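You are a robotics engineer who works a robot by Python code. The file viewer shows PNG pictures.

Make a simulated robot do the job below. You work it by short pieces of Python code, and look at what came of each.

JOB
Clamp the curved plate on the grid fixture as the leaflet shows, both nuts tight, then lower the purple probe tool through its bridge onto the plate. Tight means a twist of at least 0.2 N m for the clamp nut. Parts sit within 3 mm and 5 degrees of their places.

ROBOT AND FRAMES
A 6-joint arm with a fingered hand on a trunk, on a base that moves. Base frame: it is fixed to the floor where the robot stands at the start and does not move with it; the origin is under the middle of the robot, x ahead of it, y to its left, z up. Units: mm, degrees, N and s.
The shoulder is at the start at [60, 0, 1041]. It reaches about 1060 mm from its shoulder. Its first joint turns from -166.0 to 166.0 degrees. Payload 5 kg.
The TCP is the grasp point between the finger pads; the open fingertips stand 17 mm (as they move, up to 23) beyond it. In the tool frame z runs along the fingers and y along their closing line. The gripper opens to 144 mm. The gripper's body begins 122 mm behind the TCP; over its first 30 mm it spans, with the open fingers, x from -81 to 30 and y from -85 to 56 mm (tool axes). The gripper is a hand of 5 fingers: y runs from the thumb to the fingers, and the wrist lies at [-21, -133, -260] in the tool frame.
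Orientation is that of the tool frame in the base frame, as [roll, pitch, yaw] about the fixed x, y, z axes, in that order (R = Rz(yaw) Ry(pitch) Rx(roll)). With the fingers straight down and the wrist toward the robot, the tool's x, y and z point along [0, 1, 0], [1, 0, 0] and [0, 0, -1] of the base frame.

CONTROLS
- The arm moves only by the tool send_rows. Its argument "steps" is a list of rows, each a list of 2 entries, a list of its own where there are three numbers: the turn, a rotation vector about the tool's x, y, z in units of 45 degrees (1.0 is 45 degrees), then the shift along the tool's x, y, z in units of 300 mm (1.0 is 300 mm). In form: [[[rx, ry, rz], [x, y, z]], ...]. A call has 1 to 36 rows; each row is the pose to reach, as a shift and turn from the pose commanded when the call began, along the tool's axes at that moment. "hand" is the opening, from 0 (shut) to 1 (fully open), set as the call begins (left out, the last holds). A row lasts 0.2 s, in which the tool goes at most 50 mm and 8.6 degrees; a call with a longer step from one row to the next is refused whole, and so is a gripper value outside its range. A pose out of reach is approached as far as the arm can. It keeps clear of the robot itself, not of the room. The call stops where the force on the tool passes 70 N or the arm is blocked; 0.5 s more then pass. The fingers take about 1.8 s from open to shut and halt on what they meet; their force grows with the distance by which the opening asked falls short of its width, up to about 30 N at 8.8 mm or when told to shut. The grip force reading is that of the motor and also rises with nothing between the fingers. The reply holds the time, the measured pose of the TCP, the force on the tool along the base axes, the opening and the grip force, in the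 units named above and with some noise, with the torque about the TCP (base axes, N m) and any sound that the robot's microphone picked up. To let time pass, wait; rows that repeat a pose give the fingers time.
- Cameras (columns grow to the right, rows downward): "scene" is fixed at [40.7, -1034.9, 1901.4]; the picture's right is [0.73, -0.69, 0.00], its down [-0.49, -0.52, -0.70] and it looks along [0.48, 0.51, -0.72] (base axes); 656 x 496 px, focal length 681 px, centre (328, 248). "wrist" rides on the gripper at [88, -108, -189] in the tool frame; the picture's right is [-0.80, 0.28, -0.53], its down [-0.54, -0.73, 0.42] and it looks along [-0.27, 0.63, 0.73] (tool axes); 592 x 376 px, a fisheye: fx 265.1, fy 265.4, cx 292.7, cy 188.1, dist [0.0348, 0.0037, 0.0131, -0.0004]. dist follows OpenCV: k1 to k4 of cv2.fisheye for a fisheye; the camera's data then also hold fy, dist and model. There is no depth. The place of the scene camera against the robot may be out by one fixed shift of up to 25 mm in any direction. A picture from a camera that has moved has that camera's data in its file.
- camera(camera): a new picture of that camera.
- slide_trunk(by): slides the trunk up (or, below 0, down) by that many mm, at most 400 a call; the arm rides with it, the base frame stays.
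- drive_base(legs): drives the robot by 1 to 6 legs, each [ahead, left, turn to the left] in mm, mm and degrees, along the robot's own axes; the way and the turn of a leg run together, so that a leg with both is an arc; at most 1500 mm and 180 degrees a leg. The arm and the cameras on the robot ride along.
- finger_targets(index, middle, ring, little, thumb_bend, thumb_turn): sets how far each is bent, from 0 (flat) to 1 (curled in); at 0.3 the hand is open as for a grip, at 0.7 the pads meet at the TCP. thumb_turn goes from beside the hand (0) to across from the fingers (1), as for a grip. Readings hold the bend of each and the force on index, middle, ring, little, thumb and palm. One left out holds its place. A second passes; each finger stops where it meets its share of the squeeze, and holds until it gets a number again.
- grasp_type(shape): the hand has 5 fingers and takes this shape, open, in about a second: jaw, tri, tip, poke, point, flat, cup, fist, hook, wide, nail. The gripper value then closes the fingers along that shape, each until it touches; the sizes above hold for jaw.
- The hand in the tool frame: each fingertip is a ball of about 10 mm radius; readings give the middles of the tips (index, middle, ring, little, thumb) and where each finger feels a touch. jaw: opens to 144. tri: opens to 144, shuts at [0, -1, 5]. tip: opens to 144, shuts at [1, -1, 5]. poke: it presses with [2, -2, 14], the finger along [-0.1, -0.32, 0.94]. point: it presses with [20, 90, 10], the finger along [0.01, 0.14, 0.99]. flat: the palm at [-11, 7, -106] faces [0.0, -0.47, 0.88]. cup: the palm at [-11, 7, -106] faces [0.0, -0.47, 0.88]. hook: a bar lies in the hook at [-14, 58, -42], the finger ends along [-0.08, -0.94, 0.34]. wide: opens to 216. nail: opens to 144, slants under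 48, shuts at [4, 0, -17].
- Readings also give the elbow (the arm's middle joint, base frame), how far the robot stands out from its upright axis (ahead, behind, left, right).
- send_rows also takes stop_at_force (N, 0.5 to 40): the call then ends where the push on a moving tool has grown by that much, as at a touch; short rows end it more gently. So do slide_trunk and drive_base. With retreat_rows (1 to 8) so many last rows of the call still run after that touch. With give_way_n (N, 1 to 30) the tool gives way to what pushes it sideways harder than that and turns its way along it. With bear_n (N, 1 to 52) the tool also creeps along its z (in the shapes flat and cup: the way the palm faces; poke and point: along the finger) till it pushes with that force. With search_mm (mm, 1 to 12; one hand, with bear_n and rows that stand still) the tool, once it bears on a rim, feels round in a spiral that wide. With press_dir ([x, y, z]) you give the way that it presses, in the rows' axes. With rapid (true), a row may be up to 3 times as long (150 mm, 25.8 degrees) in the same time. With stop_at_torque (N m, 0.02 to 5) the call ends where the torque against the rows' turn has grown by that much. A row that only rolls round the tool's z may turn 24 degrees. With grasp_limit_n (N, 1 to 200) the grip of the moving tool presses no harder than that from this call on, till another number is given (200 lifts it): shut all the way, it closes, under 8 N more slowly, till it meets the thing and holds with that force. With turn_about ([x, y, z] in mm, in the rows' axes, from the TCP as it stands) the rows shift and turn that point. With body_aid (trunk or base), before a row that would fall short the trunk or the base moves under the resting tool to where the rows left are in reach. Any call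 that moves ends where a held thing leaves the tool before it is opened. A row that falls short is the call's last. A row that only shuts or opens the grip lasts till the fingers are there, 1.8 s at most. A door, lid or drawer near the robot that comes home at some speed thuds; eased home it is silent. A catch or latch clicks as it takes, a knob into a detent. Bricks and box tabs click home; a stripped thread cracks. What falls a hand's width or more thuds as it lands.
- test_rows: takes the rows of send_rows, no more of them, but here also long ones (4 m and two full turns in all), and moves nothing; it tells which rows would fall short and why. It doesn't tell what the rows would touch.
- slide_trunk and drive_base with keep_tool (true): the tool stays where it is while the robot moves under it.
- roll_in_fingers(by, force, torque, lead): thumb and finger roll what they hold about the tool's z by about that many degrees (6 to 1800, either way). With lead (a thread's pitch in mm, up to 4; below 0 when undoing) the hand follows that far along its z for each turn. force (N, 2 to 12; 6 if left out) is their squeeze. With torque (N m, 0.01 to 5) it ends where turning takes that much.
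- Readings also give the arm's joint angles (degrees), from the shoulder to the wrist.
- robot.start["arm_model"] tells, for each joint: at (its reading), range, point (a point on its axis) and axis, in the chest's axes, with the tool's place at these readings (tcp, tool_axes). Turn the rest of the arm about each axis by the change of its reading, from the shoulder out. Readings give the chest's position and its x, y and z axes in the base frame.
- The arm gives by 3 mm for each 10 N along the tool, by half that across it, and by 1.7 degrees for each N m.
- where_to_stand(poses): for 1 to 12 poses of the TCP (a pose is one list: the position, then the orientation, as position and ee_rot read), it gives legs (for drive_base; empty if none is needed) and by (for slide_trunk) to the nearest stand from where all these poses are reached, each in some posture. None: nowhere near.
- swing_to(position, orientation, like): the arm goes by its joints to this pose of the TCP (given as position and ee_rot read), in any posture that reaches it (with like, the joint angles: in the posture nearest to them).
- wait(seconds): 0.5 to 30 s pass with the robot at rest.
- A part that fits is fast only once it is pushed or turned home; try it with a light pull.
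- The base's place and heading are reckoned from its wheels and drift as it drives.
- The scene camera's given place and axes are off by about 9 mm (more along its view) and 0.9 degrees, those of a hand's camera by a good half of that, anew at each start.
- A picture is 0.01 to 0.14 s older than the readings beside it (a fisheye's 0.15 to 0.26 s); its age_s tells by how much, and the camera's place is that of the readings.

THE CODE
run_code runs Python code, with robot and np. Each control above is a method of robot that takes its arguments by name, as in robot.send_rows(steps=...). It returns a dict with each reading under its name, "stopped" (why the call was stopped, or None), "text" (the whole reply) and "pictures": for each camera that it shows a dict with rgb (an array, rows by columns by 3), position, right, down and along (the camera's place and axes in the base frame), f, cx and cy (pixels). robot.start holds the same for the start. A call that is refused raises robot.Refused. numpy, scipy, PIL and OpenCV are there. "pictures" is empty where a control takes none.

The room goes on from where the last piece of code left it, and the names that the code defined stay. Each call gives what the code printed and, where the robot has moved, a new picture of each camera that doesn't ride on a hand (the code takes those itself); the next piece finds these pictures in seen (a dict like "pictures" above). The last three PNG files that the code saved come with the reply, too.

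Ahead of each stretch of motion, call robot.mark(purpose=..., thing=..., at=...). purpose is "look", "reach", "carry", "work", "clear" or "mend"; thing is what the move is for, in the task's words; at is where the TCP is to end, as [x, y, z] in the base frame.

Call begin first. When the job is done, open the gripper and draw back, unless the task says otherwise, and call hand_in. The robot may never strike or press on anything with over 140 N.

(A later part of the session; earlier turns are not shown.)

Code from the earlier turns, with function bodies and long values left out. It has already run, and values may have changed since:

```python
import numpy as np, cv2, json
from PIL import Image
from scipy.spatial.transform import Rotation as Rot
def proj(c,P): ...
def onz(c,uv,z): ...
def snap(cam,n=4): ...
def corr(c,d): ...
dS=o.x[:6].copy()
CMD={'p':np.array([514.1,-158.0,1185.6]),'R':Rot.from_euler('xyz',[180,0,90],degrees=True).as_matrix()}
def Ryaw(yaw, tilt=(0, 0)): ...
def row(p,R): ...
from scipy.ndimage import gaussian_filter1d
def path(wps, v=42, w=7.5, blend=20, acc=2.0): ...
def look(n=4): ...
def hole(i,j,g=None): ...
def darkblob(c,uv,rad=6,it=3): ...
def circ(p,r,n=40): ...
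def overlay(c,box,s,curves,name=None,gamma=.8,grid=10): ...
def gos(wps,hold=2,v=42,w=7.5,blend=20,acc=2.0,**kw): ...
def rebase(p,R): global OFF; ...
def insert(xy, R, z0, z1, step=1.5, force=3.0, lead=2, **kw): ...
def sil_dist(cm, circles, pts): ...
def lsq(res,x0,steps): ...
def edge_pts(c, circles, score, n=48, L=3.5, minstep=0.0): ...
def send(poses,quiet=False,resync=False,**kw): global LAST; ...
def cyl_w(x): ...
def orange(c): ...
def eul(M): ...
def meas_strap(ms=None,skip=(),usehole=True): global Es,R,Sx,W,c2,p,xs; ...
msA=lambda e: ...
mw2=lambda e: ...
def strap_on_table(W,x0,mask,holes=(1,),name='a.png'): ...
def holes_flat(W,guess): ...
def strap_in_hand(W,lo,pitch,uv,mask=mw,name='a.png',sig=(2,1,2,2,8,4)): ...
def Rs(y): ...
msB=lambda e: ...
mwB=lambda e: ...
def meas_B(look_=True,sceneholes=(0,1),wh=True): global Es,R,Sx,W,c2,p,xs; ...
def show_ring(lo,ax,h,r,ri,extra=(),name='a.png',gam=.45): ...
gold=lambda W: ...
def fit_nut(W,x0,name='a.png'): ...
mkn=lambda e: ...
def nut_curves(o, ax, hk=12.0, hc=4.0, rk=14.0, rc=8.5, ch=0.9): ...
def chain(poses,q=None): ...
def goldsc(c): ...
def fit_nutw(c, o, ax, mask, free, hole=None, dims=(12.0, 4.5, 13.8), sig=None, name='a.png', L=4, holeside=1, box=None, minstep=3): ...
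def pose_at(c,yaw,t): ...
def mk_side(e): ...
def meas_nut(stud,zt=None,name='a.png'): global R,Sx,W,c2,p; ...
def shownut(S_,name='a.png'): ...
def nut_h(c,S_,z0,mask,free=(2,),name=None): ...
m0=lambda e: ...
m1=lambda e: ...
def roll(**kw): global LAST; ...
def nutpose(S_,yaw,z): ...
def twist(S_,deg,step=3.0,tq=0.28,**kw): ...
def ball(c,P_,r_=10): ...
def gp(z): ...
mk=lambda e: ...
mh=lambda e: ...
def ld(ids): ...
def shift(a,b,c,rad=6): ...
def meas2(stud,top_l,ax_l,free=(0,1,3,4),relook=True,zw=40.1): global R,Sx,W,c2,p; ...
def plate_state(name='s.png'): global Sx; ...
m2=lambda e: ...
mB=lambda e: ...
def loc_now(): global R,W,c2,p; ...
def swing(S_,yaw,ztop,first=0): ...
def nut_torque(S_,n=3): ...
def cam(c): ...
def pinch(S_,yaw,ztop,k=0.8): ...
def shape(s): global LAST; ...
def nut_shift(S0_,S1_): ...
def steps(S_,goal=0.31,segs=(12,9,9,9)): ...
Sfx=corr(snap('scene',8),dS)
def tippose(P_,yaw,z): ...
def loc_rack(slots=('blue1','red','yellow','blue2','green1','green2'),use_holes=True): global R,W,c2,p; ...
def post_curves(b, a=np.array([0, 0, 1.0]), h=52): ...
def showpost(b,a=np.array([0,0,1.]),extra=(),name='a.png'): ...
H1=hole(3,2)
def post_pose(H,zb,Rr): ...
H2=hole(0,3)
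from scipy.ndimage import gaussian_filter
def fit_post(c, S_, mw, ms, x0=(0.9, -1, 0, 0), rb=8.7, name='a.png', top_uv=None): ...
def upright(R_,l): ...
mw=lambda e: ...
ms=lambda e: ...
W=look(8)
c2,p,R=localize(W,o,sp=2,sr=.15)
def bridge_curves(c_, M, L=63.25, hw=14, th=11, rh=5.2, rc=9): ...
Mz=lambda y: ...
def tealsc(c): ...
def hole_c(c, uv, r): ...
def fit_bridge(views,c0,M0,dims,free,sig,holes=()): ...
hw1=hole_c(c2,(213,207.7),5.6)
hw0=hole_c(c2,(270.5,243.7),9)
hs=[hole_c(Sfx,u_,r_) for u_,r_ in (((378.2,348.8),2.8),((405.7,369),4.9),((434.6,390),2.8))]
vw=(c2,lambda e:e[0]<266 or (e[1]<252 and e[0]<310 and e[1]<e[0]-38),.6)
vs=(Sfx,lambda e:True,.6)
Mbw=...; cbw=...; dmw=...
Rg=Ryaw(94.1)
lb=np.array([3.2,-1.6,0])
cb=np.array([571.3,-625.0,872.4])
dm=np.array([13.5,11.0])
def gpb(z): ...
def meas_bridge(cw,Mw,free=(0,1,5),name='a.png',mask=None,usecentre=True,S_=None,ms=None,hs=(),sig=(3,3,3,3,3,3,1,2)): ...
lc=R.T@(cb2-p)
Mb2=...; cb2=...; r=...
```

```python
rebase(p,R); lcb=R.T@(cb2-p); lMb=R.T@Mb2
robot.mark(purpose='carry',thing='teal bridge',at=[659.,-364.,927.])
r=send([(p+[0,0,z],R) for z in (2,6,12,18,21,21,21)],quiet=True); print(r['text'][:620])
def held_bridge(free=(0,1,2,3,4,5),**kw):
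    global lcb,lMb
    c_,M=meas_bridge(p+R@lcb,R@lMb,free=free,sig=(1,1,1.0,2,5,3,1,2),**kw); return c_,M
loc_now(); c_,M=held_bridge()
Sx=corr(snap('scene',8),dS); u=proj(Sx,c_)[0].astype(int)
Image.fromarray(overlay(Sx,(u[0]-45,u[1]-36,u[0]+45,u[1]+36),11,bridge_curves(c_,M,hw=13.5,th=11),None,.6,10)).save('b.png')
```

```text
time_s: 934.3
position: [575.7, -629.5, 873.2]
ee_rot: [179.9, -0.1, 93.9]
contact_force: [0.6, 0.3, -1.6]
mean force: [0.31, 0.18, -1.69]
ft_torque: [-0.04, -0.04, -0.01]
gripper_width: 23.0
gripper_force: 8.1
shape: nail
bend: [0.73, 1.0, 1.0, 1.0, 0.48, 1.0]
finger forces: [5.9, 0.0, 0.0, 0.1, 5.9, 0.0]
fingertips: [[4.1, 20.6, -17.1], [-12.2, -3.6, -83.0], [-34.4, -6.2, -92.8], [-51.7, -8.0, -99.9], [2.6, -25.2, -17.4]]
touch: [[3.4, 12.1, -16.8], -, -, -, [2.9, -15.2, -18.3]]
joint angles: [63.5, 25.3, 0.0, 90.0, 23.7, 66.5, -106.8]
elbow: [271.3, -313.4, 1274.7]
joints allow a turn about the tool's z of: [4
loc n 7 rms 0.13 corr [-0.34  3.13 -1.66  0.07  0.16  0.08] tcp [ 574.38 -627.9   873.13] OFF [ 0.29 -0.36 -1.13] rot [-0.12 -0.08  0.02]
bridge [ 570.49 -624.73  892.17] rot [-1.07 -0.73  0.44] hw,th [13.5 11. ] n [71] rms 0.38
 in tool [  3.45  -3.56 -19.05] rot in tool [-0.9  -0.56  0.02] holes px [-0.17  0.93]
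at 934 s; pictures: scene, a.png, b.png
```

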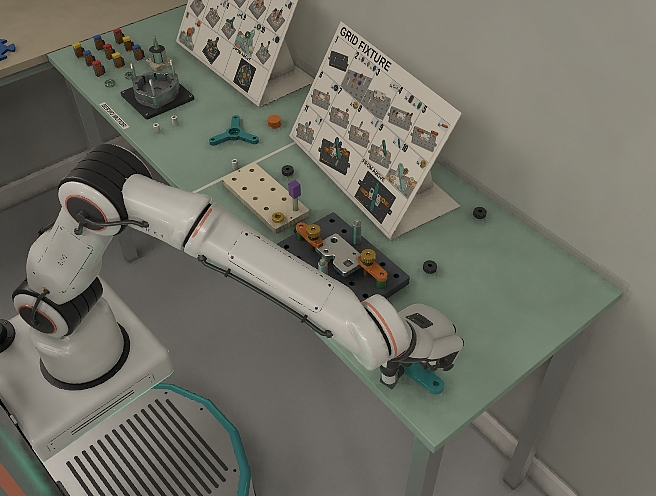

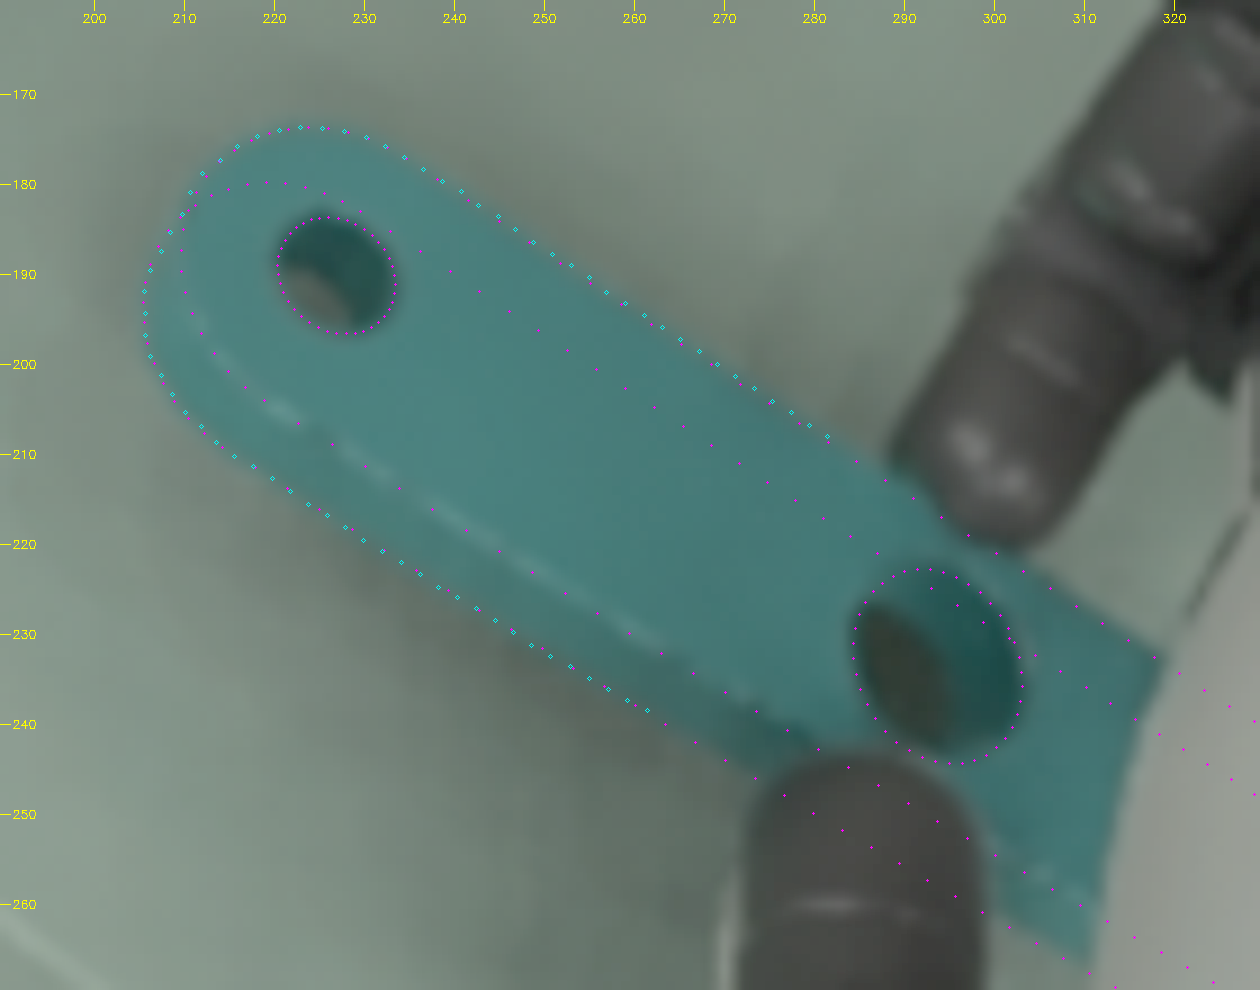

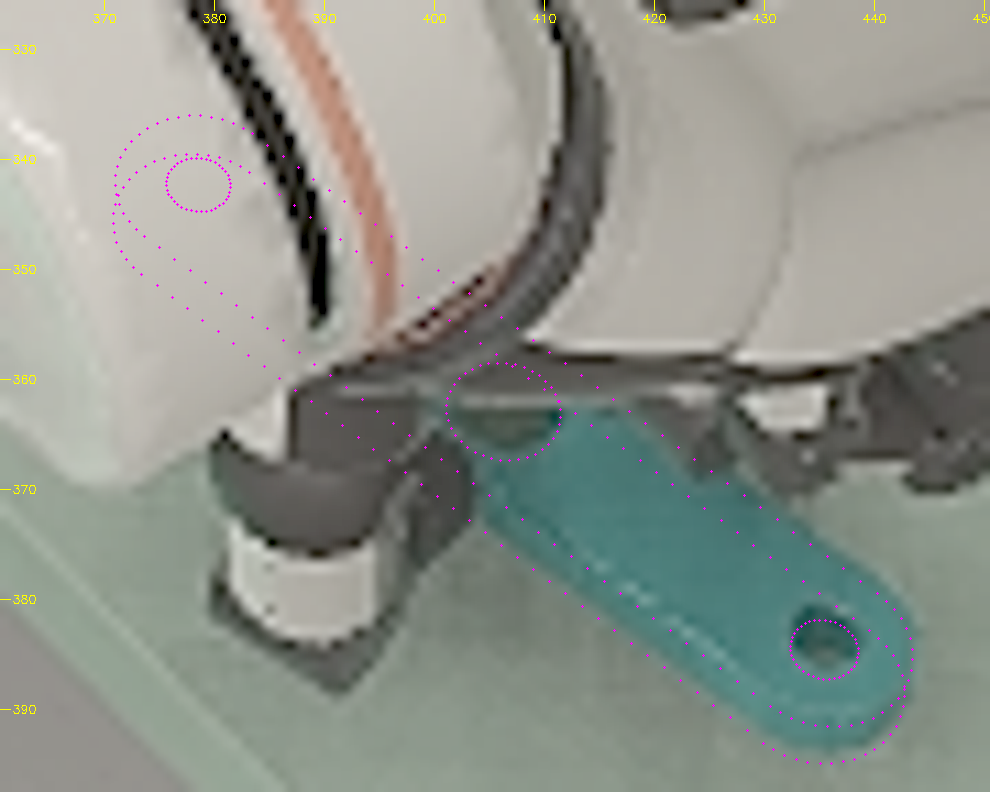

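```python
def px(W_): 
    c=cam(W_); return np.r_[hole_c(c,(227,190),6.4),hole_c(c,(293.8,233.3),10)]
a0=px(W); r=robot.wait(seconds=2.0); print(r['mean force'],r['finger forces'],r['touch']); W=look(8); a1=px(W); print(a0,a1,a1-a0)
lcb=R.T@(c_-p); lMb=R.T@Mz(94.1+0.0)
BM=(H1+H2)/2; byw=np.degrees(np.arctan2(*(H1-H2)[1::-1])); print(BM,byw)
def br_pose(z,yaw=None,c=None):  # z: height of the bridge's top face
    c=BM if c is None else c; Rr=Mz(byw if yaw is None else yaw)@lMb.T; return (np.array([c[0],c[1],z])-Rr@lcb,Rr)
rebase(p,R)
for wps in ([br_pose(945,94,cb),br_pose(985,60,[590,-560]),br_pose(990,20,[640,-450]),br_pose(985),br_pose(962)],
            [br_pose(945,90,cb),br_pose(985,40,[585,-590]),br_pose(990,byw,[630,-480]),br_pose(985),br_pose(962)]):
    ps=path(wps,v=30,w=5.5,blend=25); print(len(ps),robot.test_rows(steps=[row(*q) for q in ps]) ['text'][:200]); print([list(q[0].astype(int)) for q in chain(ps[::2])])
```

```text
[0.01, -0.16, -1.37] [5.8, 0.0, 0.1, 0.0, 6.0, 0.1] [[4.2, 12.0, -17.5], None, None, None, [2.6, -16.3, -18.3]]
[226.89 190.01 293.67 232.74] [226.89 190.07 293.72 232.84] [0.   0.06 0.05 0.1 ]
[ 658.91 -363.57  880.4 ] 14.459544201096659
21 every row is in reach
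fingertips at the last pose, as now bent (base frame): [[667.0, -389.0, 958.0], [646.0, -369.0, 1024.0], [623.0, -373.0, 1034.0], [606.0, -375.0, 1041.0], [655.0, -346.0, 959.0]]
[[np.int64(64), np.int64(25), np.int64(90), np.int64(23), np.int64(67), np.int64(-107)], [np.int64(63), np.int64(22), np.int64(87), np.int64(20), np.int64(71), np.int64(-103)], [np.int64(61), np.int64(15), np.int64(95), np.int64(21), np.int64(61), np.int64(-88)], [np.int64(58), np.int64(9), np.int64(101), np.int64(19), np.int64(52), np.int64(-70)], [np.int64(53), np.int64(4), np.int64(105), np.int64(11), np.int64(44), np.int64(-48)], [np.int64(46), np.int64(0), np.int64(109), np.int64(-4), np.int64(39), np.int64(-19)], [np.int64(39), np.int64(-3), np.int64(112), np.int64(-25), np.int64(41), np.int64(12)], [np.int64(31), np.int64(-3), np.int64(112), np.int64(-42), np.int64(49), np.int64(36)], [np.int64(23), np.int64(-2), np.int64(111), np.int64(-52), np.int64(59), np.int64(51)], [np.int64(15), np.int64(-2), np.int64(112), np.int64(-57), np.int64(67), np.int64(61)], [np.int64(13), np.int64(-1), np.int64(114), np.int64(-58), np.int64(65), np.int64(65)]]
23 every row is in reach
fingertips at the last pose, as now bent (base frame): [[667.0, -389.0, 958.0], [646.0, -369.0, 1024.0], [623.0, -373.0, 1034.0], [606.0, -375.0, 1041.0], [655.0, -346.0, 959.0]]
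[[np.int64(64), np.int64(25), np.int64(90), np.int64(23), np.int64(67), np.int64(-106)], [np.int64(63), np.int64(21), np.int64(89), np.int64(21), np.int64(68), np.int64(-99)], [np.int64(62), np.int64(16), np.int64(94), np.int64(21), np.int64(59), np.int64(-85)], [np.int64(59), np.int64(12), np.int64(99), np.int64(19), np.int64(50), np.int64(-69)], [np.int64(57), np.int64(8), np.int64(102), np.int64(12), np.int64(44), np.int64(-49)], [np.int64(53), np.int64(5), np.int64(104), np.int64(0), np.int64(40), np.int64(-26)], [np.int64(48), np.int64(3), np.int64(106), np.int64(-17), np.int64(40), np.int64(1)], [np.int64(39), np.int64(0), np.int64(109), np.int64(-37), np.int64(46), np.int64(29)], [np.int64(29), np.int64(0), np.int64(109), np.int64(-50), np.int64(58), np.int64(49)], [np.int64(22), np.int64(-2), np.int64(111), np.int64(-54), np.int64(62), np.int64(55)], [np.int64(14), np.int64(-2), np.int64(112), np.int64(-58), np.int64(67), np.int64(61)], [np.int64(13), np.int64(-1), np.int64(114), np.int64(-58), np.int64(65), np.int64(65)]]
at 936 s; pictures: scene
```

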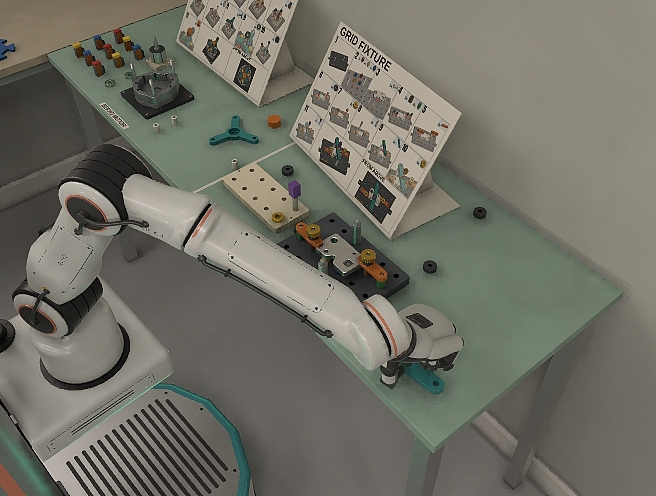

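```python
wps=[br_pose(945,92,cb),br_pose(982,60,[590,-560]),br_pose(986,22,[640,-445]),br_pose(982),br_pose(962)]
r=gos(wps,hold=2,v=28,w=5.2,blend=25,acc=2.5); print(r['touch'],r['mean force'] if 'mean force' in r else '')
loc_now(); Image.fromarray(W['rgb']).resize((1184,752),Image.LANCZOS).save('w.png')
Sx=corr(snap('scene',8),dS); c_,M=p+R@lcb,R@lMb; print(c_,BM)
def show_br_scene(c_,M,name='b.png'):
    u=proj(Sx,c_)[0].astype(int); pins=[circ(H+[0,0,61.5],4) for H in (H1,H2)]
    Image.fromarray(overlay(Sx,(u[0]-38,u[1]-36,u[0]+38,u[1]+42),11,bridge_curves(c_,M,hw=13.5,th=11)+pins,None,.6,10)).save(name)
show_br_scene(c_,M)
Image.fromarray(overlay(c2,(190,160,330,270),9,bridge_curves(c_,M,hw=13.5,th=11)+post_curves(H1)[1:3],None,.6,10)).save('a.png')
```

```text
{'stopped': None, 'time_s': 941.8, 'position': [657.6, -370.8, 941.6], 'ee_rot': [179.6, 0.3, 14.3], 'contact_force': [-0.2, -0.3, -2.1], 'ft_torque': [0.0, -0.02, 0.01], 'gripper_width': 21.6, 'gripper_force': 7.9, 'finger forces': [6.0, 0.1, 0.1, 0.0, 5.9, 0.0], 'joint angles': [13.4, -0.5, 0.0, 113.3, -58.6, 65.3, 64.9]}
[[4.0, 12.7, -15.4], None, None, None, [3.0, -15.5, -18.7]] [0.07, 0.01, -1.35]
loc n 6 rms 0.07 corr [ 1.94  1.51  1.22 -0.15  0.06 -0.13] tcp [ 656.42 -367.72  941.52] OFF [-0.07  0.24 -1.44] rot [-0.06 -0.56  0.07]
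[ 659.02 -363.27  960.53] [ 658.91 -363.57  880.4 ]
at 942 s; pictures: scene, w.png, b.png, a.png
```

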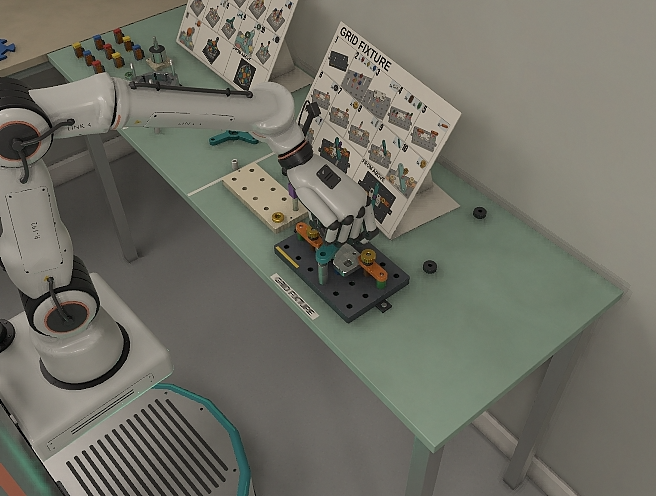

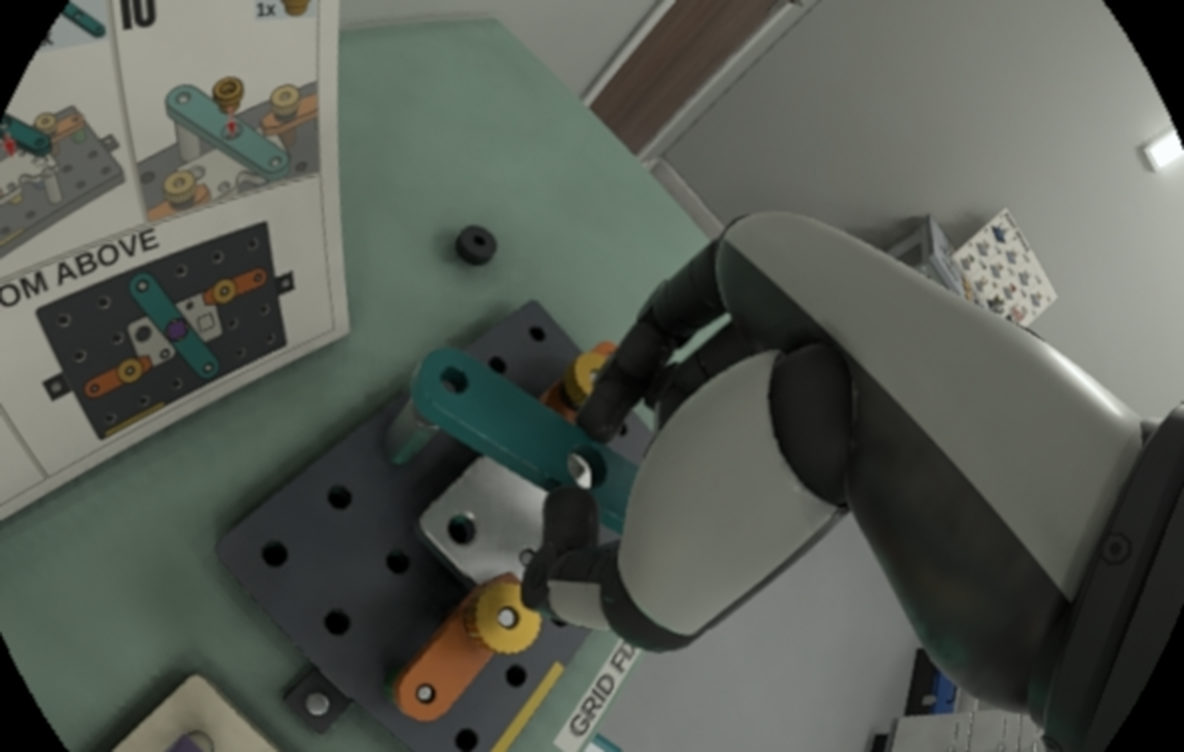

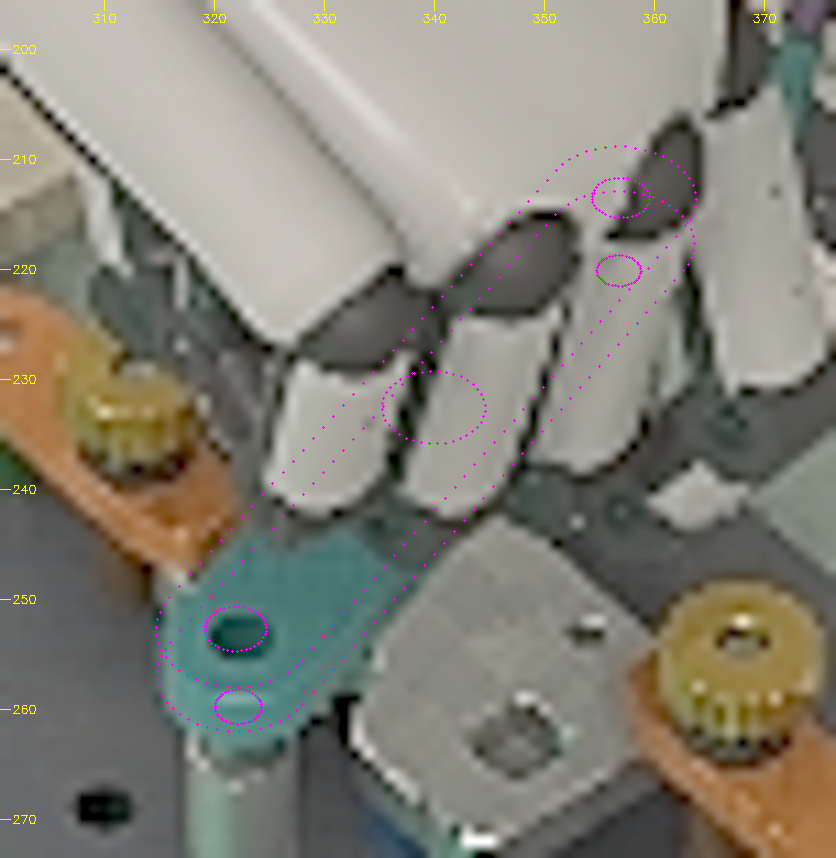

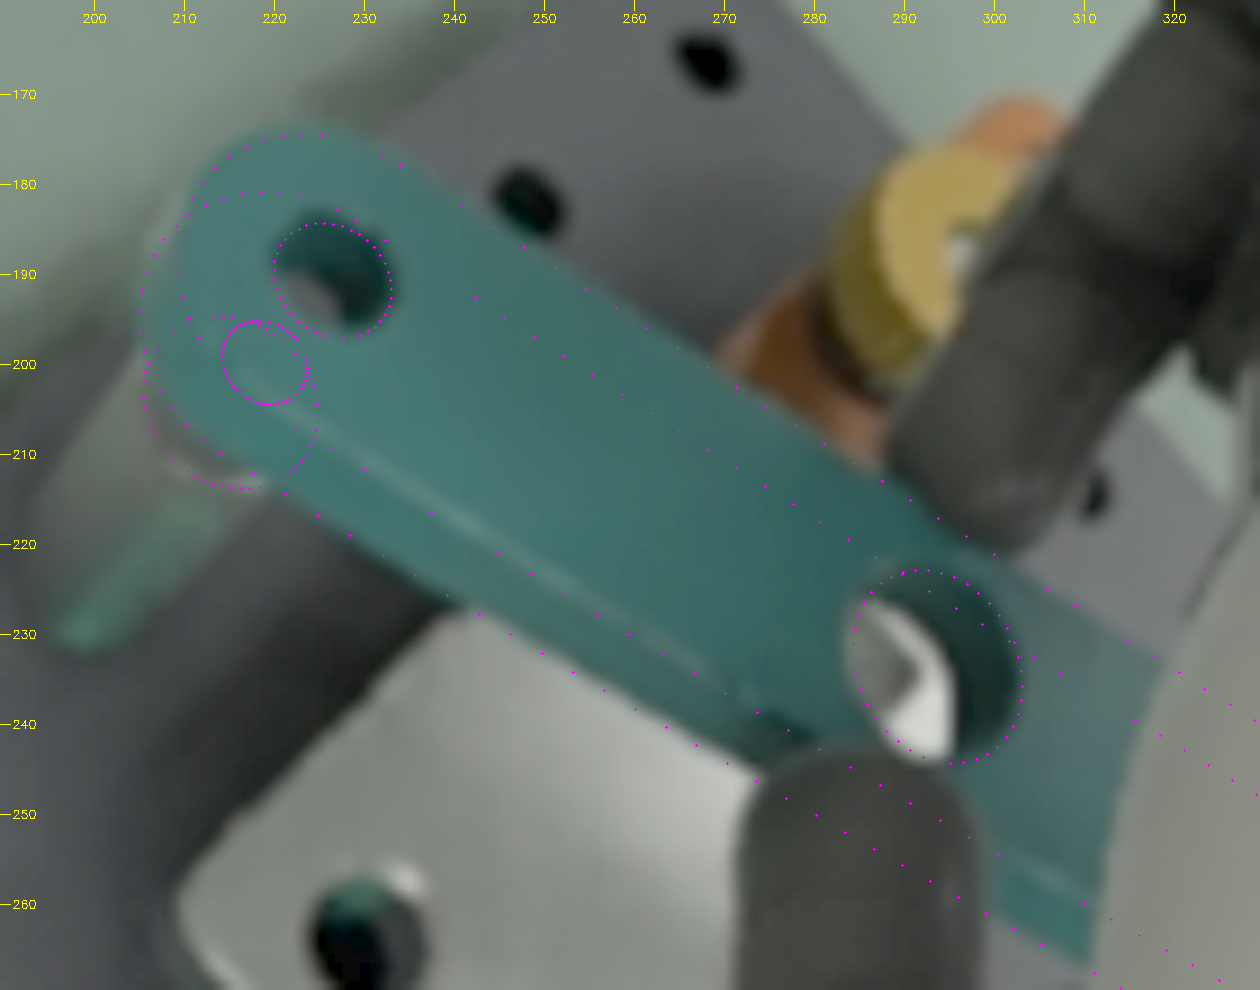

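```python
def fit_over(name_b='b.png'):
    c0,M0=p+R@lcb,R@lMb
    un=hole_c(Sx,proj(Sx,c0-63.25*M0[:,0])[0]+[0.2,0.4],2.6)
    v0=un[1]
    c_,M=meas_bridge(c0,M0,free=(0,1,2,3,4,5),sig=(1,1,0.8,2,4,3,1,2),usecentre=False,mask=lambda e:e[0]<270 and not(e[0]<222 and e[1]>184) ,S_=Sx,ms=lambda e:e[1]>v0+2 and e[0]<331,hs=[(Sx,-1,un,.15)])
    for k,H in ((1,H1),(-1,H2)):
        q=c_+k*63.25*M[:,0]-11*M[:,2]; print('hole underside - pin',q[:2]-H[:2],'z',round(q[2],1))
    print('pitch',np.degrees(np.arcsin(M[2,0])),'roll',np.degrees(np.arcsin(M[2,1])),'yaw',np.degrees(np.arctan2(M[1,0],M[0,0])),un)
    show_br_scene(c_,M,name_b); return c_,M
c_,M=fit_over()
# check the scene camera's bias on the near post (seen free a moment ago)
print(proj(Sx,H2+[0,0,52]),proj(Sx,hole(0,2)),darkblob(Sx,proj(Sx,hole(0,2))[0],4.5,4),proj(Sx,hole(0,4)),darkblob(Sx,proj(Sx,hole(0,4))[0],4.5,4))
```

```text
bridge [ 659.37 -363.99  960.12] rot [ 0.46 -1.31  0.8 ] hw,th [13.5 11. ] n [52, 22] rms 1.39
 in tool [  3.62  -2.78 -18.64] rot in tool [ 0.75 -1.23  0.98] holes px [ 0.18 -0.89]
hole underside - pin [0.38 0.46] z 950.0
hole underside - pin [ 0.78 -1.07] z 948.3
pitch 0.7551845809979134 roll 0.4008356962638388 yaw 15.178235200745453 [322.47 253.49]
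[[322.2  263.08]] [[310.02 269.04]] [310.01 268.99] [[335.54 293.18]] [335.46 293.22]
at 942 s; pictures: a.png, b.png
```

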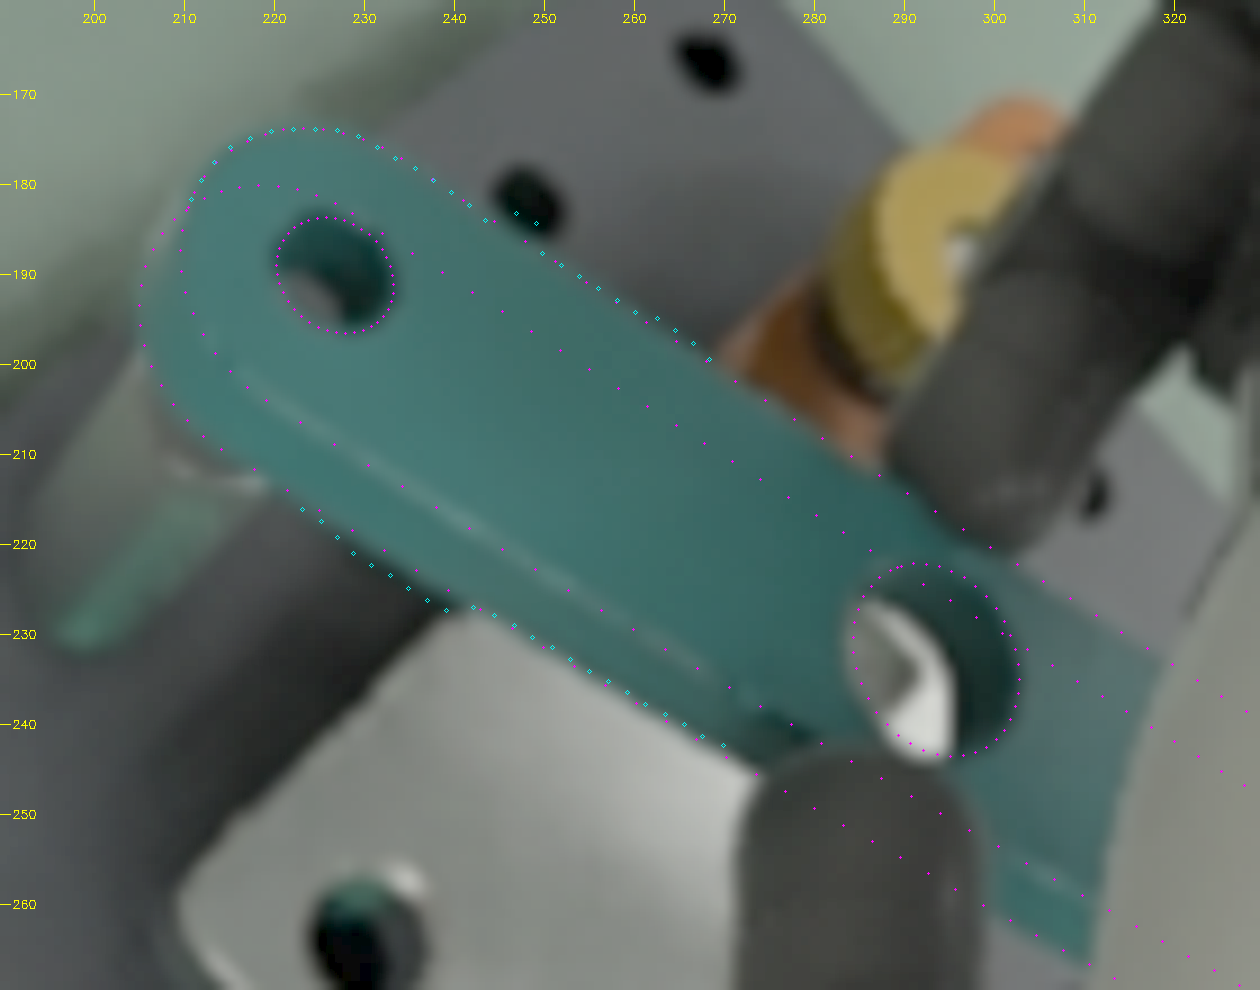

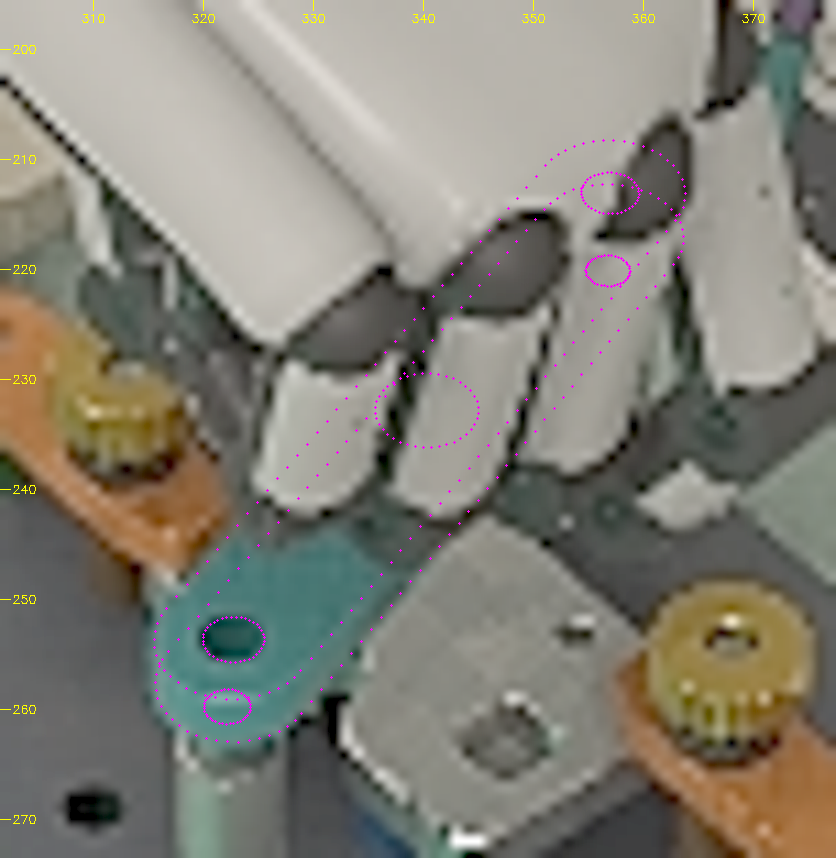

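```python
rebase(p,R); lcb=R.T@(c_-p); lMb=R.T@M
Q=Rot.from_rotvec(np.radians(0.4)*M[:,1]).as_matrix(); Rn=Mz(-0.6)@Q@R
tg=(np.array([BM[0]+0.1,BM[1],955.6])-Rn@lcb,Rn)
r=gos([tg],hold=2,v=8); print(r['touch'])
loc_now(); Sx=corr(snap('scene',8),dS); c_,M=fit_over()
```

```text
{'stopped': None, 'time_s': 943.2, 'position': [657.3, -369.5, 936.4], 'ee_rot': [179.6, 0.4, 13.8], 'contact_force': [-0.1, 0.7, -0.8], 'ft_torque': [-0.02, -0.02, -0.01], 'gripper_width': 21.6, 'gripper_force': 8.5, 'finger forces': [6.0, 0.0, 0.0, 0.1, 6.0, 0.1], 'joint angles': [13.2, -0.2, 0.0, 113.7, -59.0, 65.1, 66.1]}
[[4.6, 11.5, -15.9], None, None, None, [3.1, -16.6, -17.7]]
loc n 6 rms 0.03 corr [ 1.18  0.11  1.09 -0.11  0.01  0.03] tcp [ 656.47 -367.72  936.15] OFF [ 0.57 -0.42 -0.88] rot [-0.02  0.46 -0.15]
bridge [ 659.34 -364.21  953.96] rot [-0.47  0.19 -0.44] hw,th [13.5 11. ] n [53, 22] rms 1.41
 in tool [  3.49  -2.62 -17.85] rot in tool [ 0.29 -1.04  0.54] holes px [-0.14 -0.28]
hole underside - pin [ 0.59 -0.79] z 943.6
hole underside - pin [ 0.5  -0.45] z 942.3
pitch 0.6275718939247247 roll -0.08527101762483379 yaw 14.297761412802462 [322.03 255.52]
at 943 s; pictures: scene, a.png, b.png
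```

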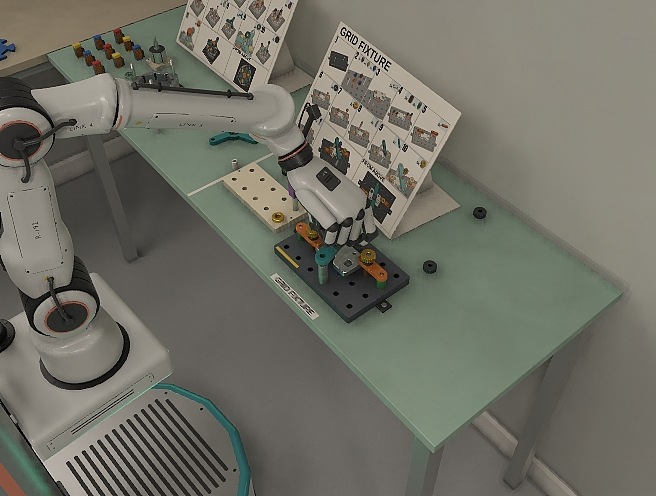

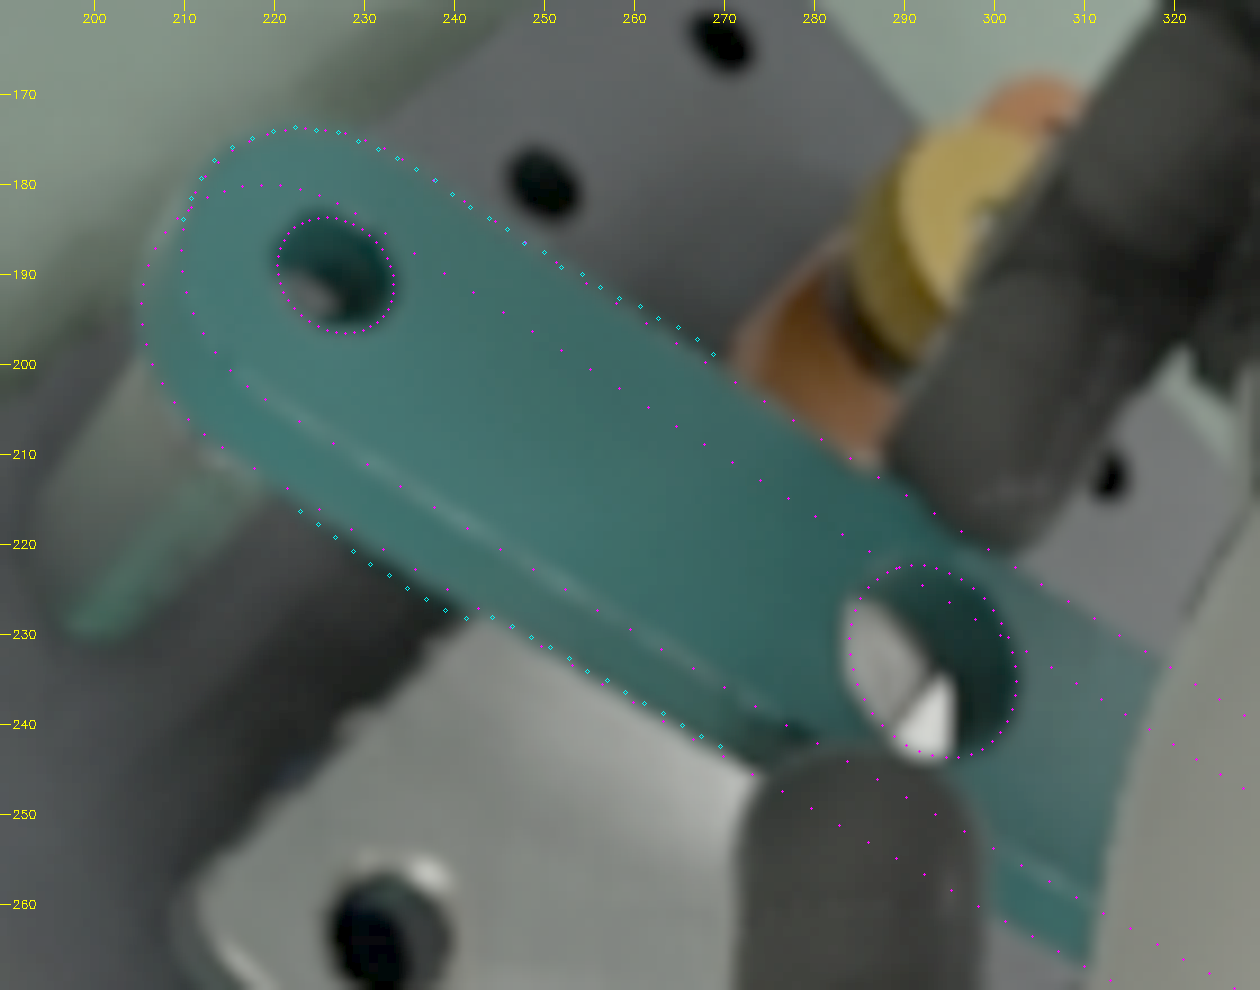

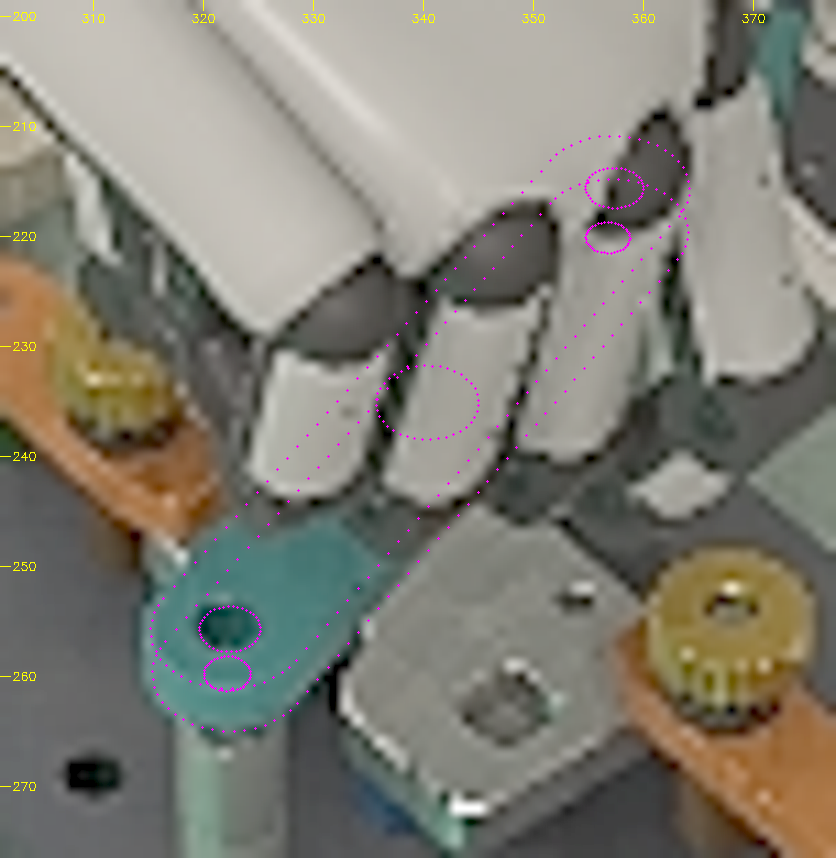

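```python
rebase(p,R); lcb=R.T@(c_-p); lMb=R.T@M
r=insert(p[:2]+[-0.3,0.35],R,p[2]-0.8,p[2]-14,step=0.9,force=3.2,lead=1); print(r['stopped'],r['contact_force'],r['ft_torque'])
loc_now(); Sx=corr(snap('scene',8),dS); c_,M=fit_over()
```

```text
{'stopped': "stopped in row 15: the force on the tool changed by as much as was asked; the commanded pose now lies on the row's line, as far along as the tool got", 'time_s': 946.8, 'position': [657.7, -369.7, 926.3], 'ee_rot': [179.6, 0.4, 13.8], 'contact_force': [1.5, 0.5, -0.6], 'ft_torque': [-0.01, 0.03, 0.02], 'gripper_width': 22.6, 'gripper_force': 7.9, 'finger forces': [7.1, 0.1, 0.1, 0.1, 6.9, 0.0], 'joint angles': [13.1, 0.3, 0.0, 114.7, -59.3, 63.8, 67.7]}
tips [3.9, 20.9, -16.2] [2.8, -25.2, -18.8] [[3.8, 11.6, -15.8], None, None, None, [3.4, -16.9, -17.9]]
stopped in row 15: the force on the tool changed by as much as was asked; the commanded pose now lies on the row's line, as far along as the tool got [1.5, 0.5, -0.6] [-0.01, 0.03, 0.02]
loc n 6 rms 0.06 corr [ 0.51 -0.66  1.9  -0.21  0.02  0.01] tcp [ 656.2  -367.44  925.76] OFF [ 0.03 -0.07 -0.54] rot [ 0.04 -0.07  0.01]
bridge [ 659.26 -363.14  943.58] rot [-3.78 -0.86  0.39] hw,th [13.5 11. ] n [52, 22] rms 1.35
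 in tool [  3.85  -3.35 -17.88] rot in tool [-3.49 -1.92  0.89] holes px [-0.69  0.43]
hole underside - pin [0.72 0.05] z 934.2
hole underside - pin [ 0.88 -0.47] z 931.1
pitch 1.3978745183494095 roll -3.834801390076044 yaw 14.702519440895614 [321.83 259.94]
at 947 s; pictures: scene, a.png, b.png
```

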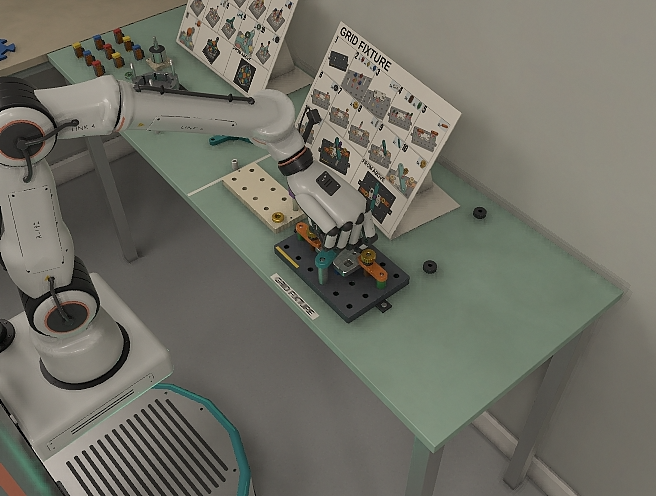

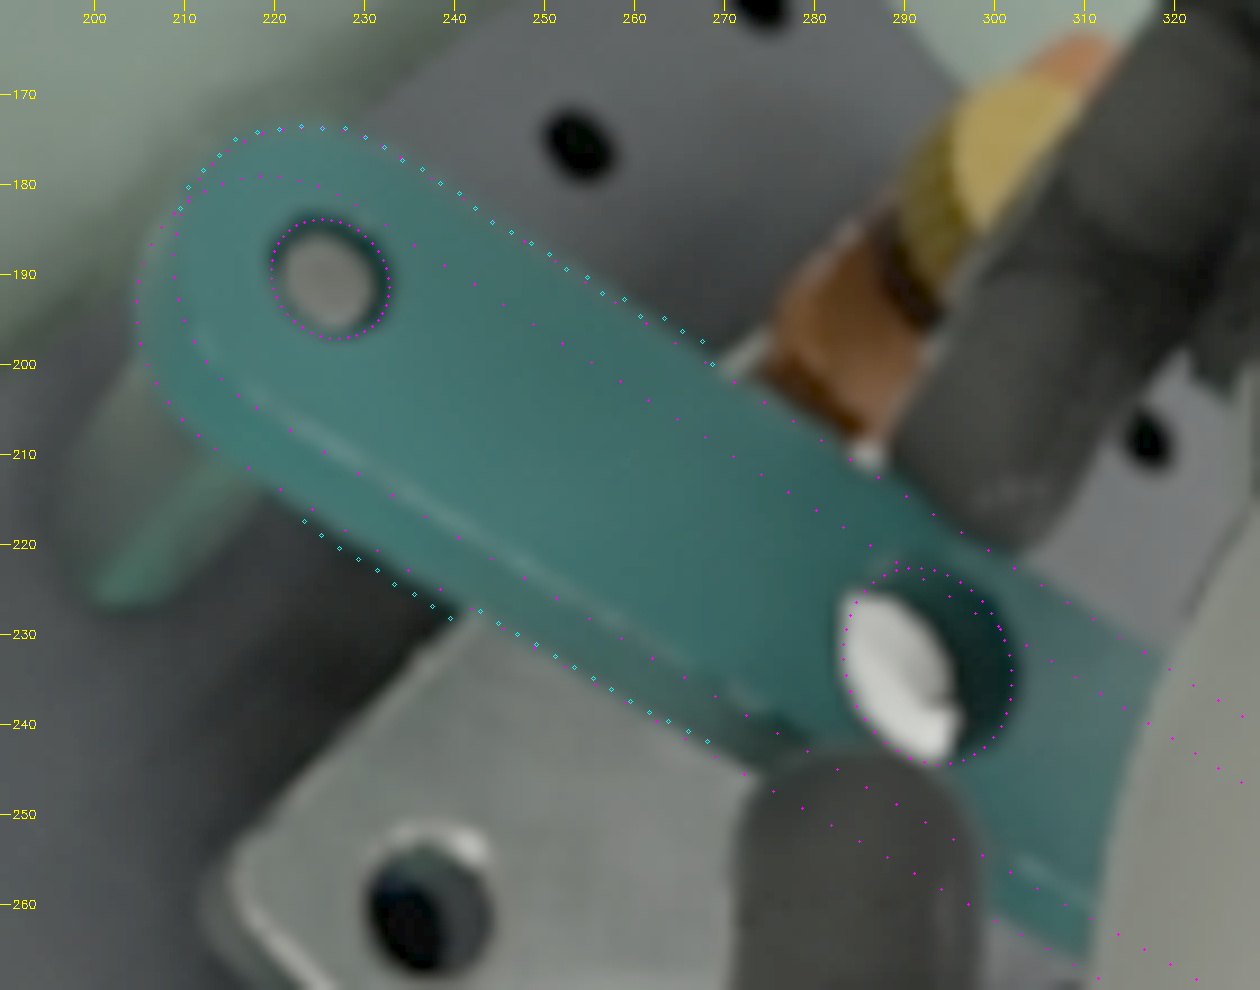

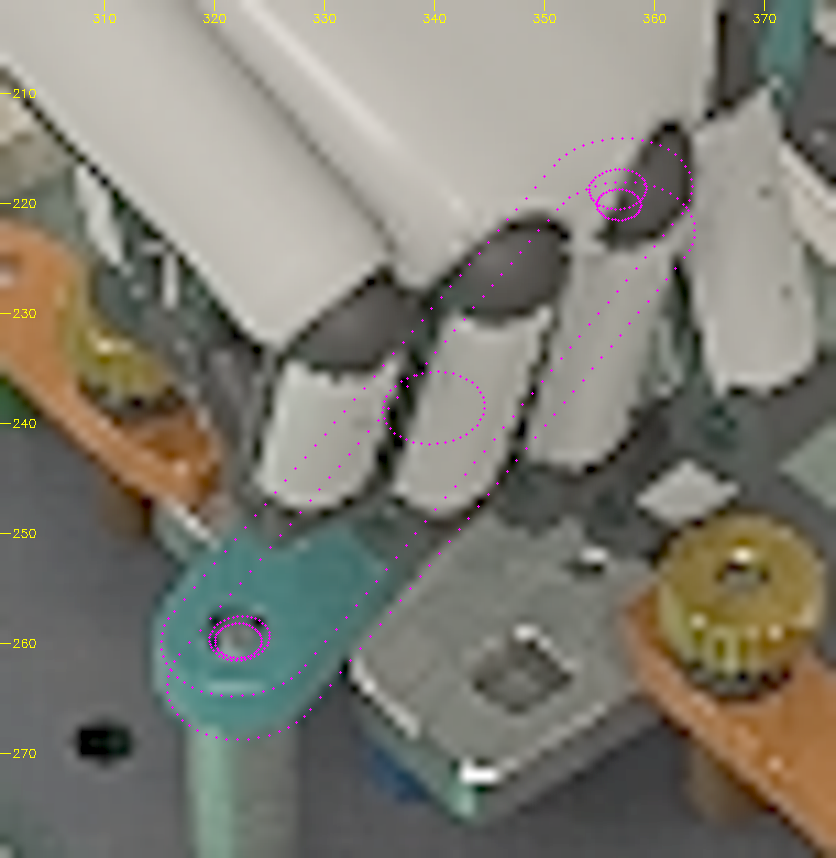

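```python
rebase(p,R)
r=send([(p,R)]*3,bear_n=3,resync=True,quiet=True); print(r['position'],r['contact_force'],r['touch'])
robot.mark(purpose='clear',thing='teal bridge',at=[656.,-367.,968.])
r=send([(CMD['p'].copy(),CMD['R'])]*3,hand=0.27,quiet=True); print(r['position'],r['finger forces'],r['contact_force'])
loc_now(); rebase(p,R); Sx=corr(snap('scene',8),dS)
cB0=np.array([BM[0],BM[1],943.4]); show_br_scene(cB0,Mz(byw))
Image.fromarray(overlay(c2,(190,160,330,270),9,bridge_curves(cB0,Mz(byw),hw=13.5,th=11),None,.6,10)).save('a.png')
BU=np.array([647.6,-181.3,885.3]); lb=np.array([3.0,-1.8,0])
def npose(P_,yaw,z): Rr=Ryaw(yaw); return (np.array([P_[0],P_[1],z])-Rr@lb,Rr)
wps=[(p+[0,0,40],Ryaw(12)),(np.array([645,-230,968.]),Ryaw(-22)),npose(BU,-30,950),npose(BU,-30,897)]
ps=path(wps,v=34,blend=20); print(robot.test_rows(steps=[row(*q) for q in ps])['text'][:300]); print([[int(v) for v in q[0]] for q in chain(wps)])
```

```text
[658.1, -369.8, 925.8] [-0.5, -0.2, 3.1] [[3.6, 12.3, -17.5], None, None, None, [2.9, -15.9, -17.4]]
[657.4, -370.5, 924.3] [0.1, 0.0, 0.0, 0.0, 1.5, 0.0] [0.9, -0.3, 1.7]
loc n 6 rms 0.07 corr [ 0.65  0.03  1.28 -0.1  -0.04  0.  ] tcp [ 655.34 -367.35  924.46] OFF [-2.76  2.45 -1.34] rot [ 0.13 -0.18  0.07]
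every row is in reach
fingertips at the last pose, as now bent (base frame): [[635.0, -211.0, 912.0], [640.0, -173.0, 963.0], [622.0, -158.0, 975.0], [607.0, -148.0, 985.0], [665.0, -159.0, 914.0]]
[[13, -1, 111, -59, 70, 63], [-5, 8, 100, -68, 111, 86], [-10, 12, 97, -67, 118, 94], [-10, 15, 102, -63, 109, 101]]
at 949 s; pictures: scene, b.png, a.png
```

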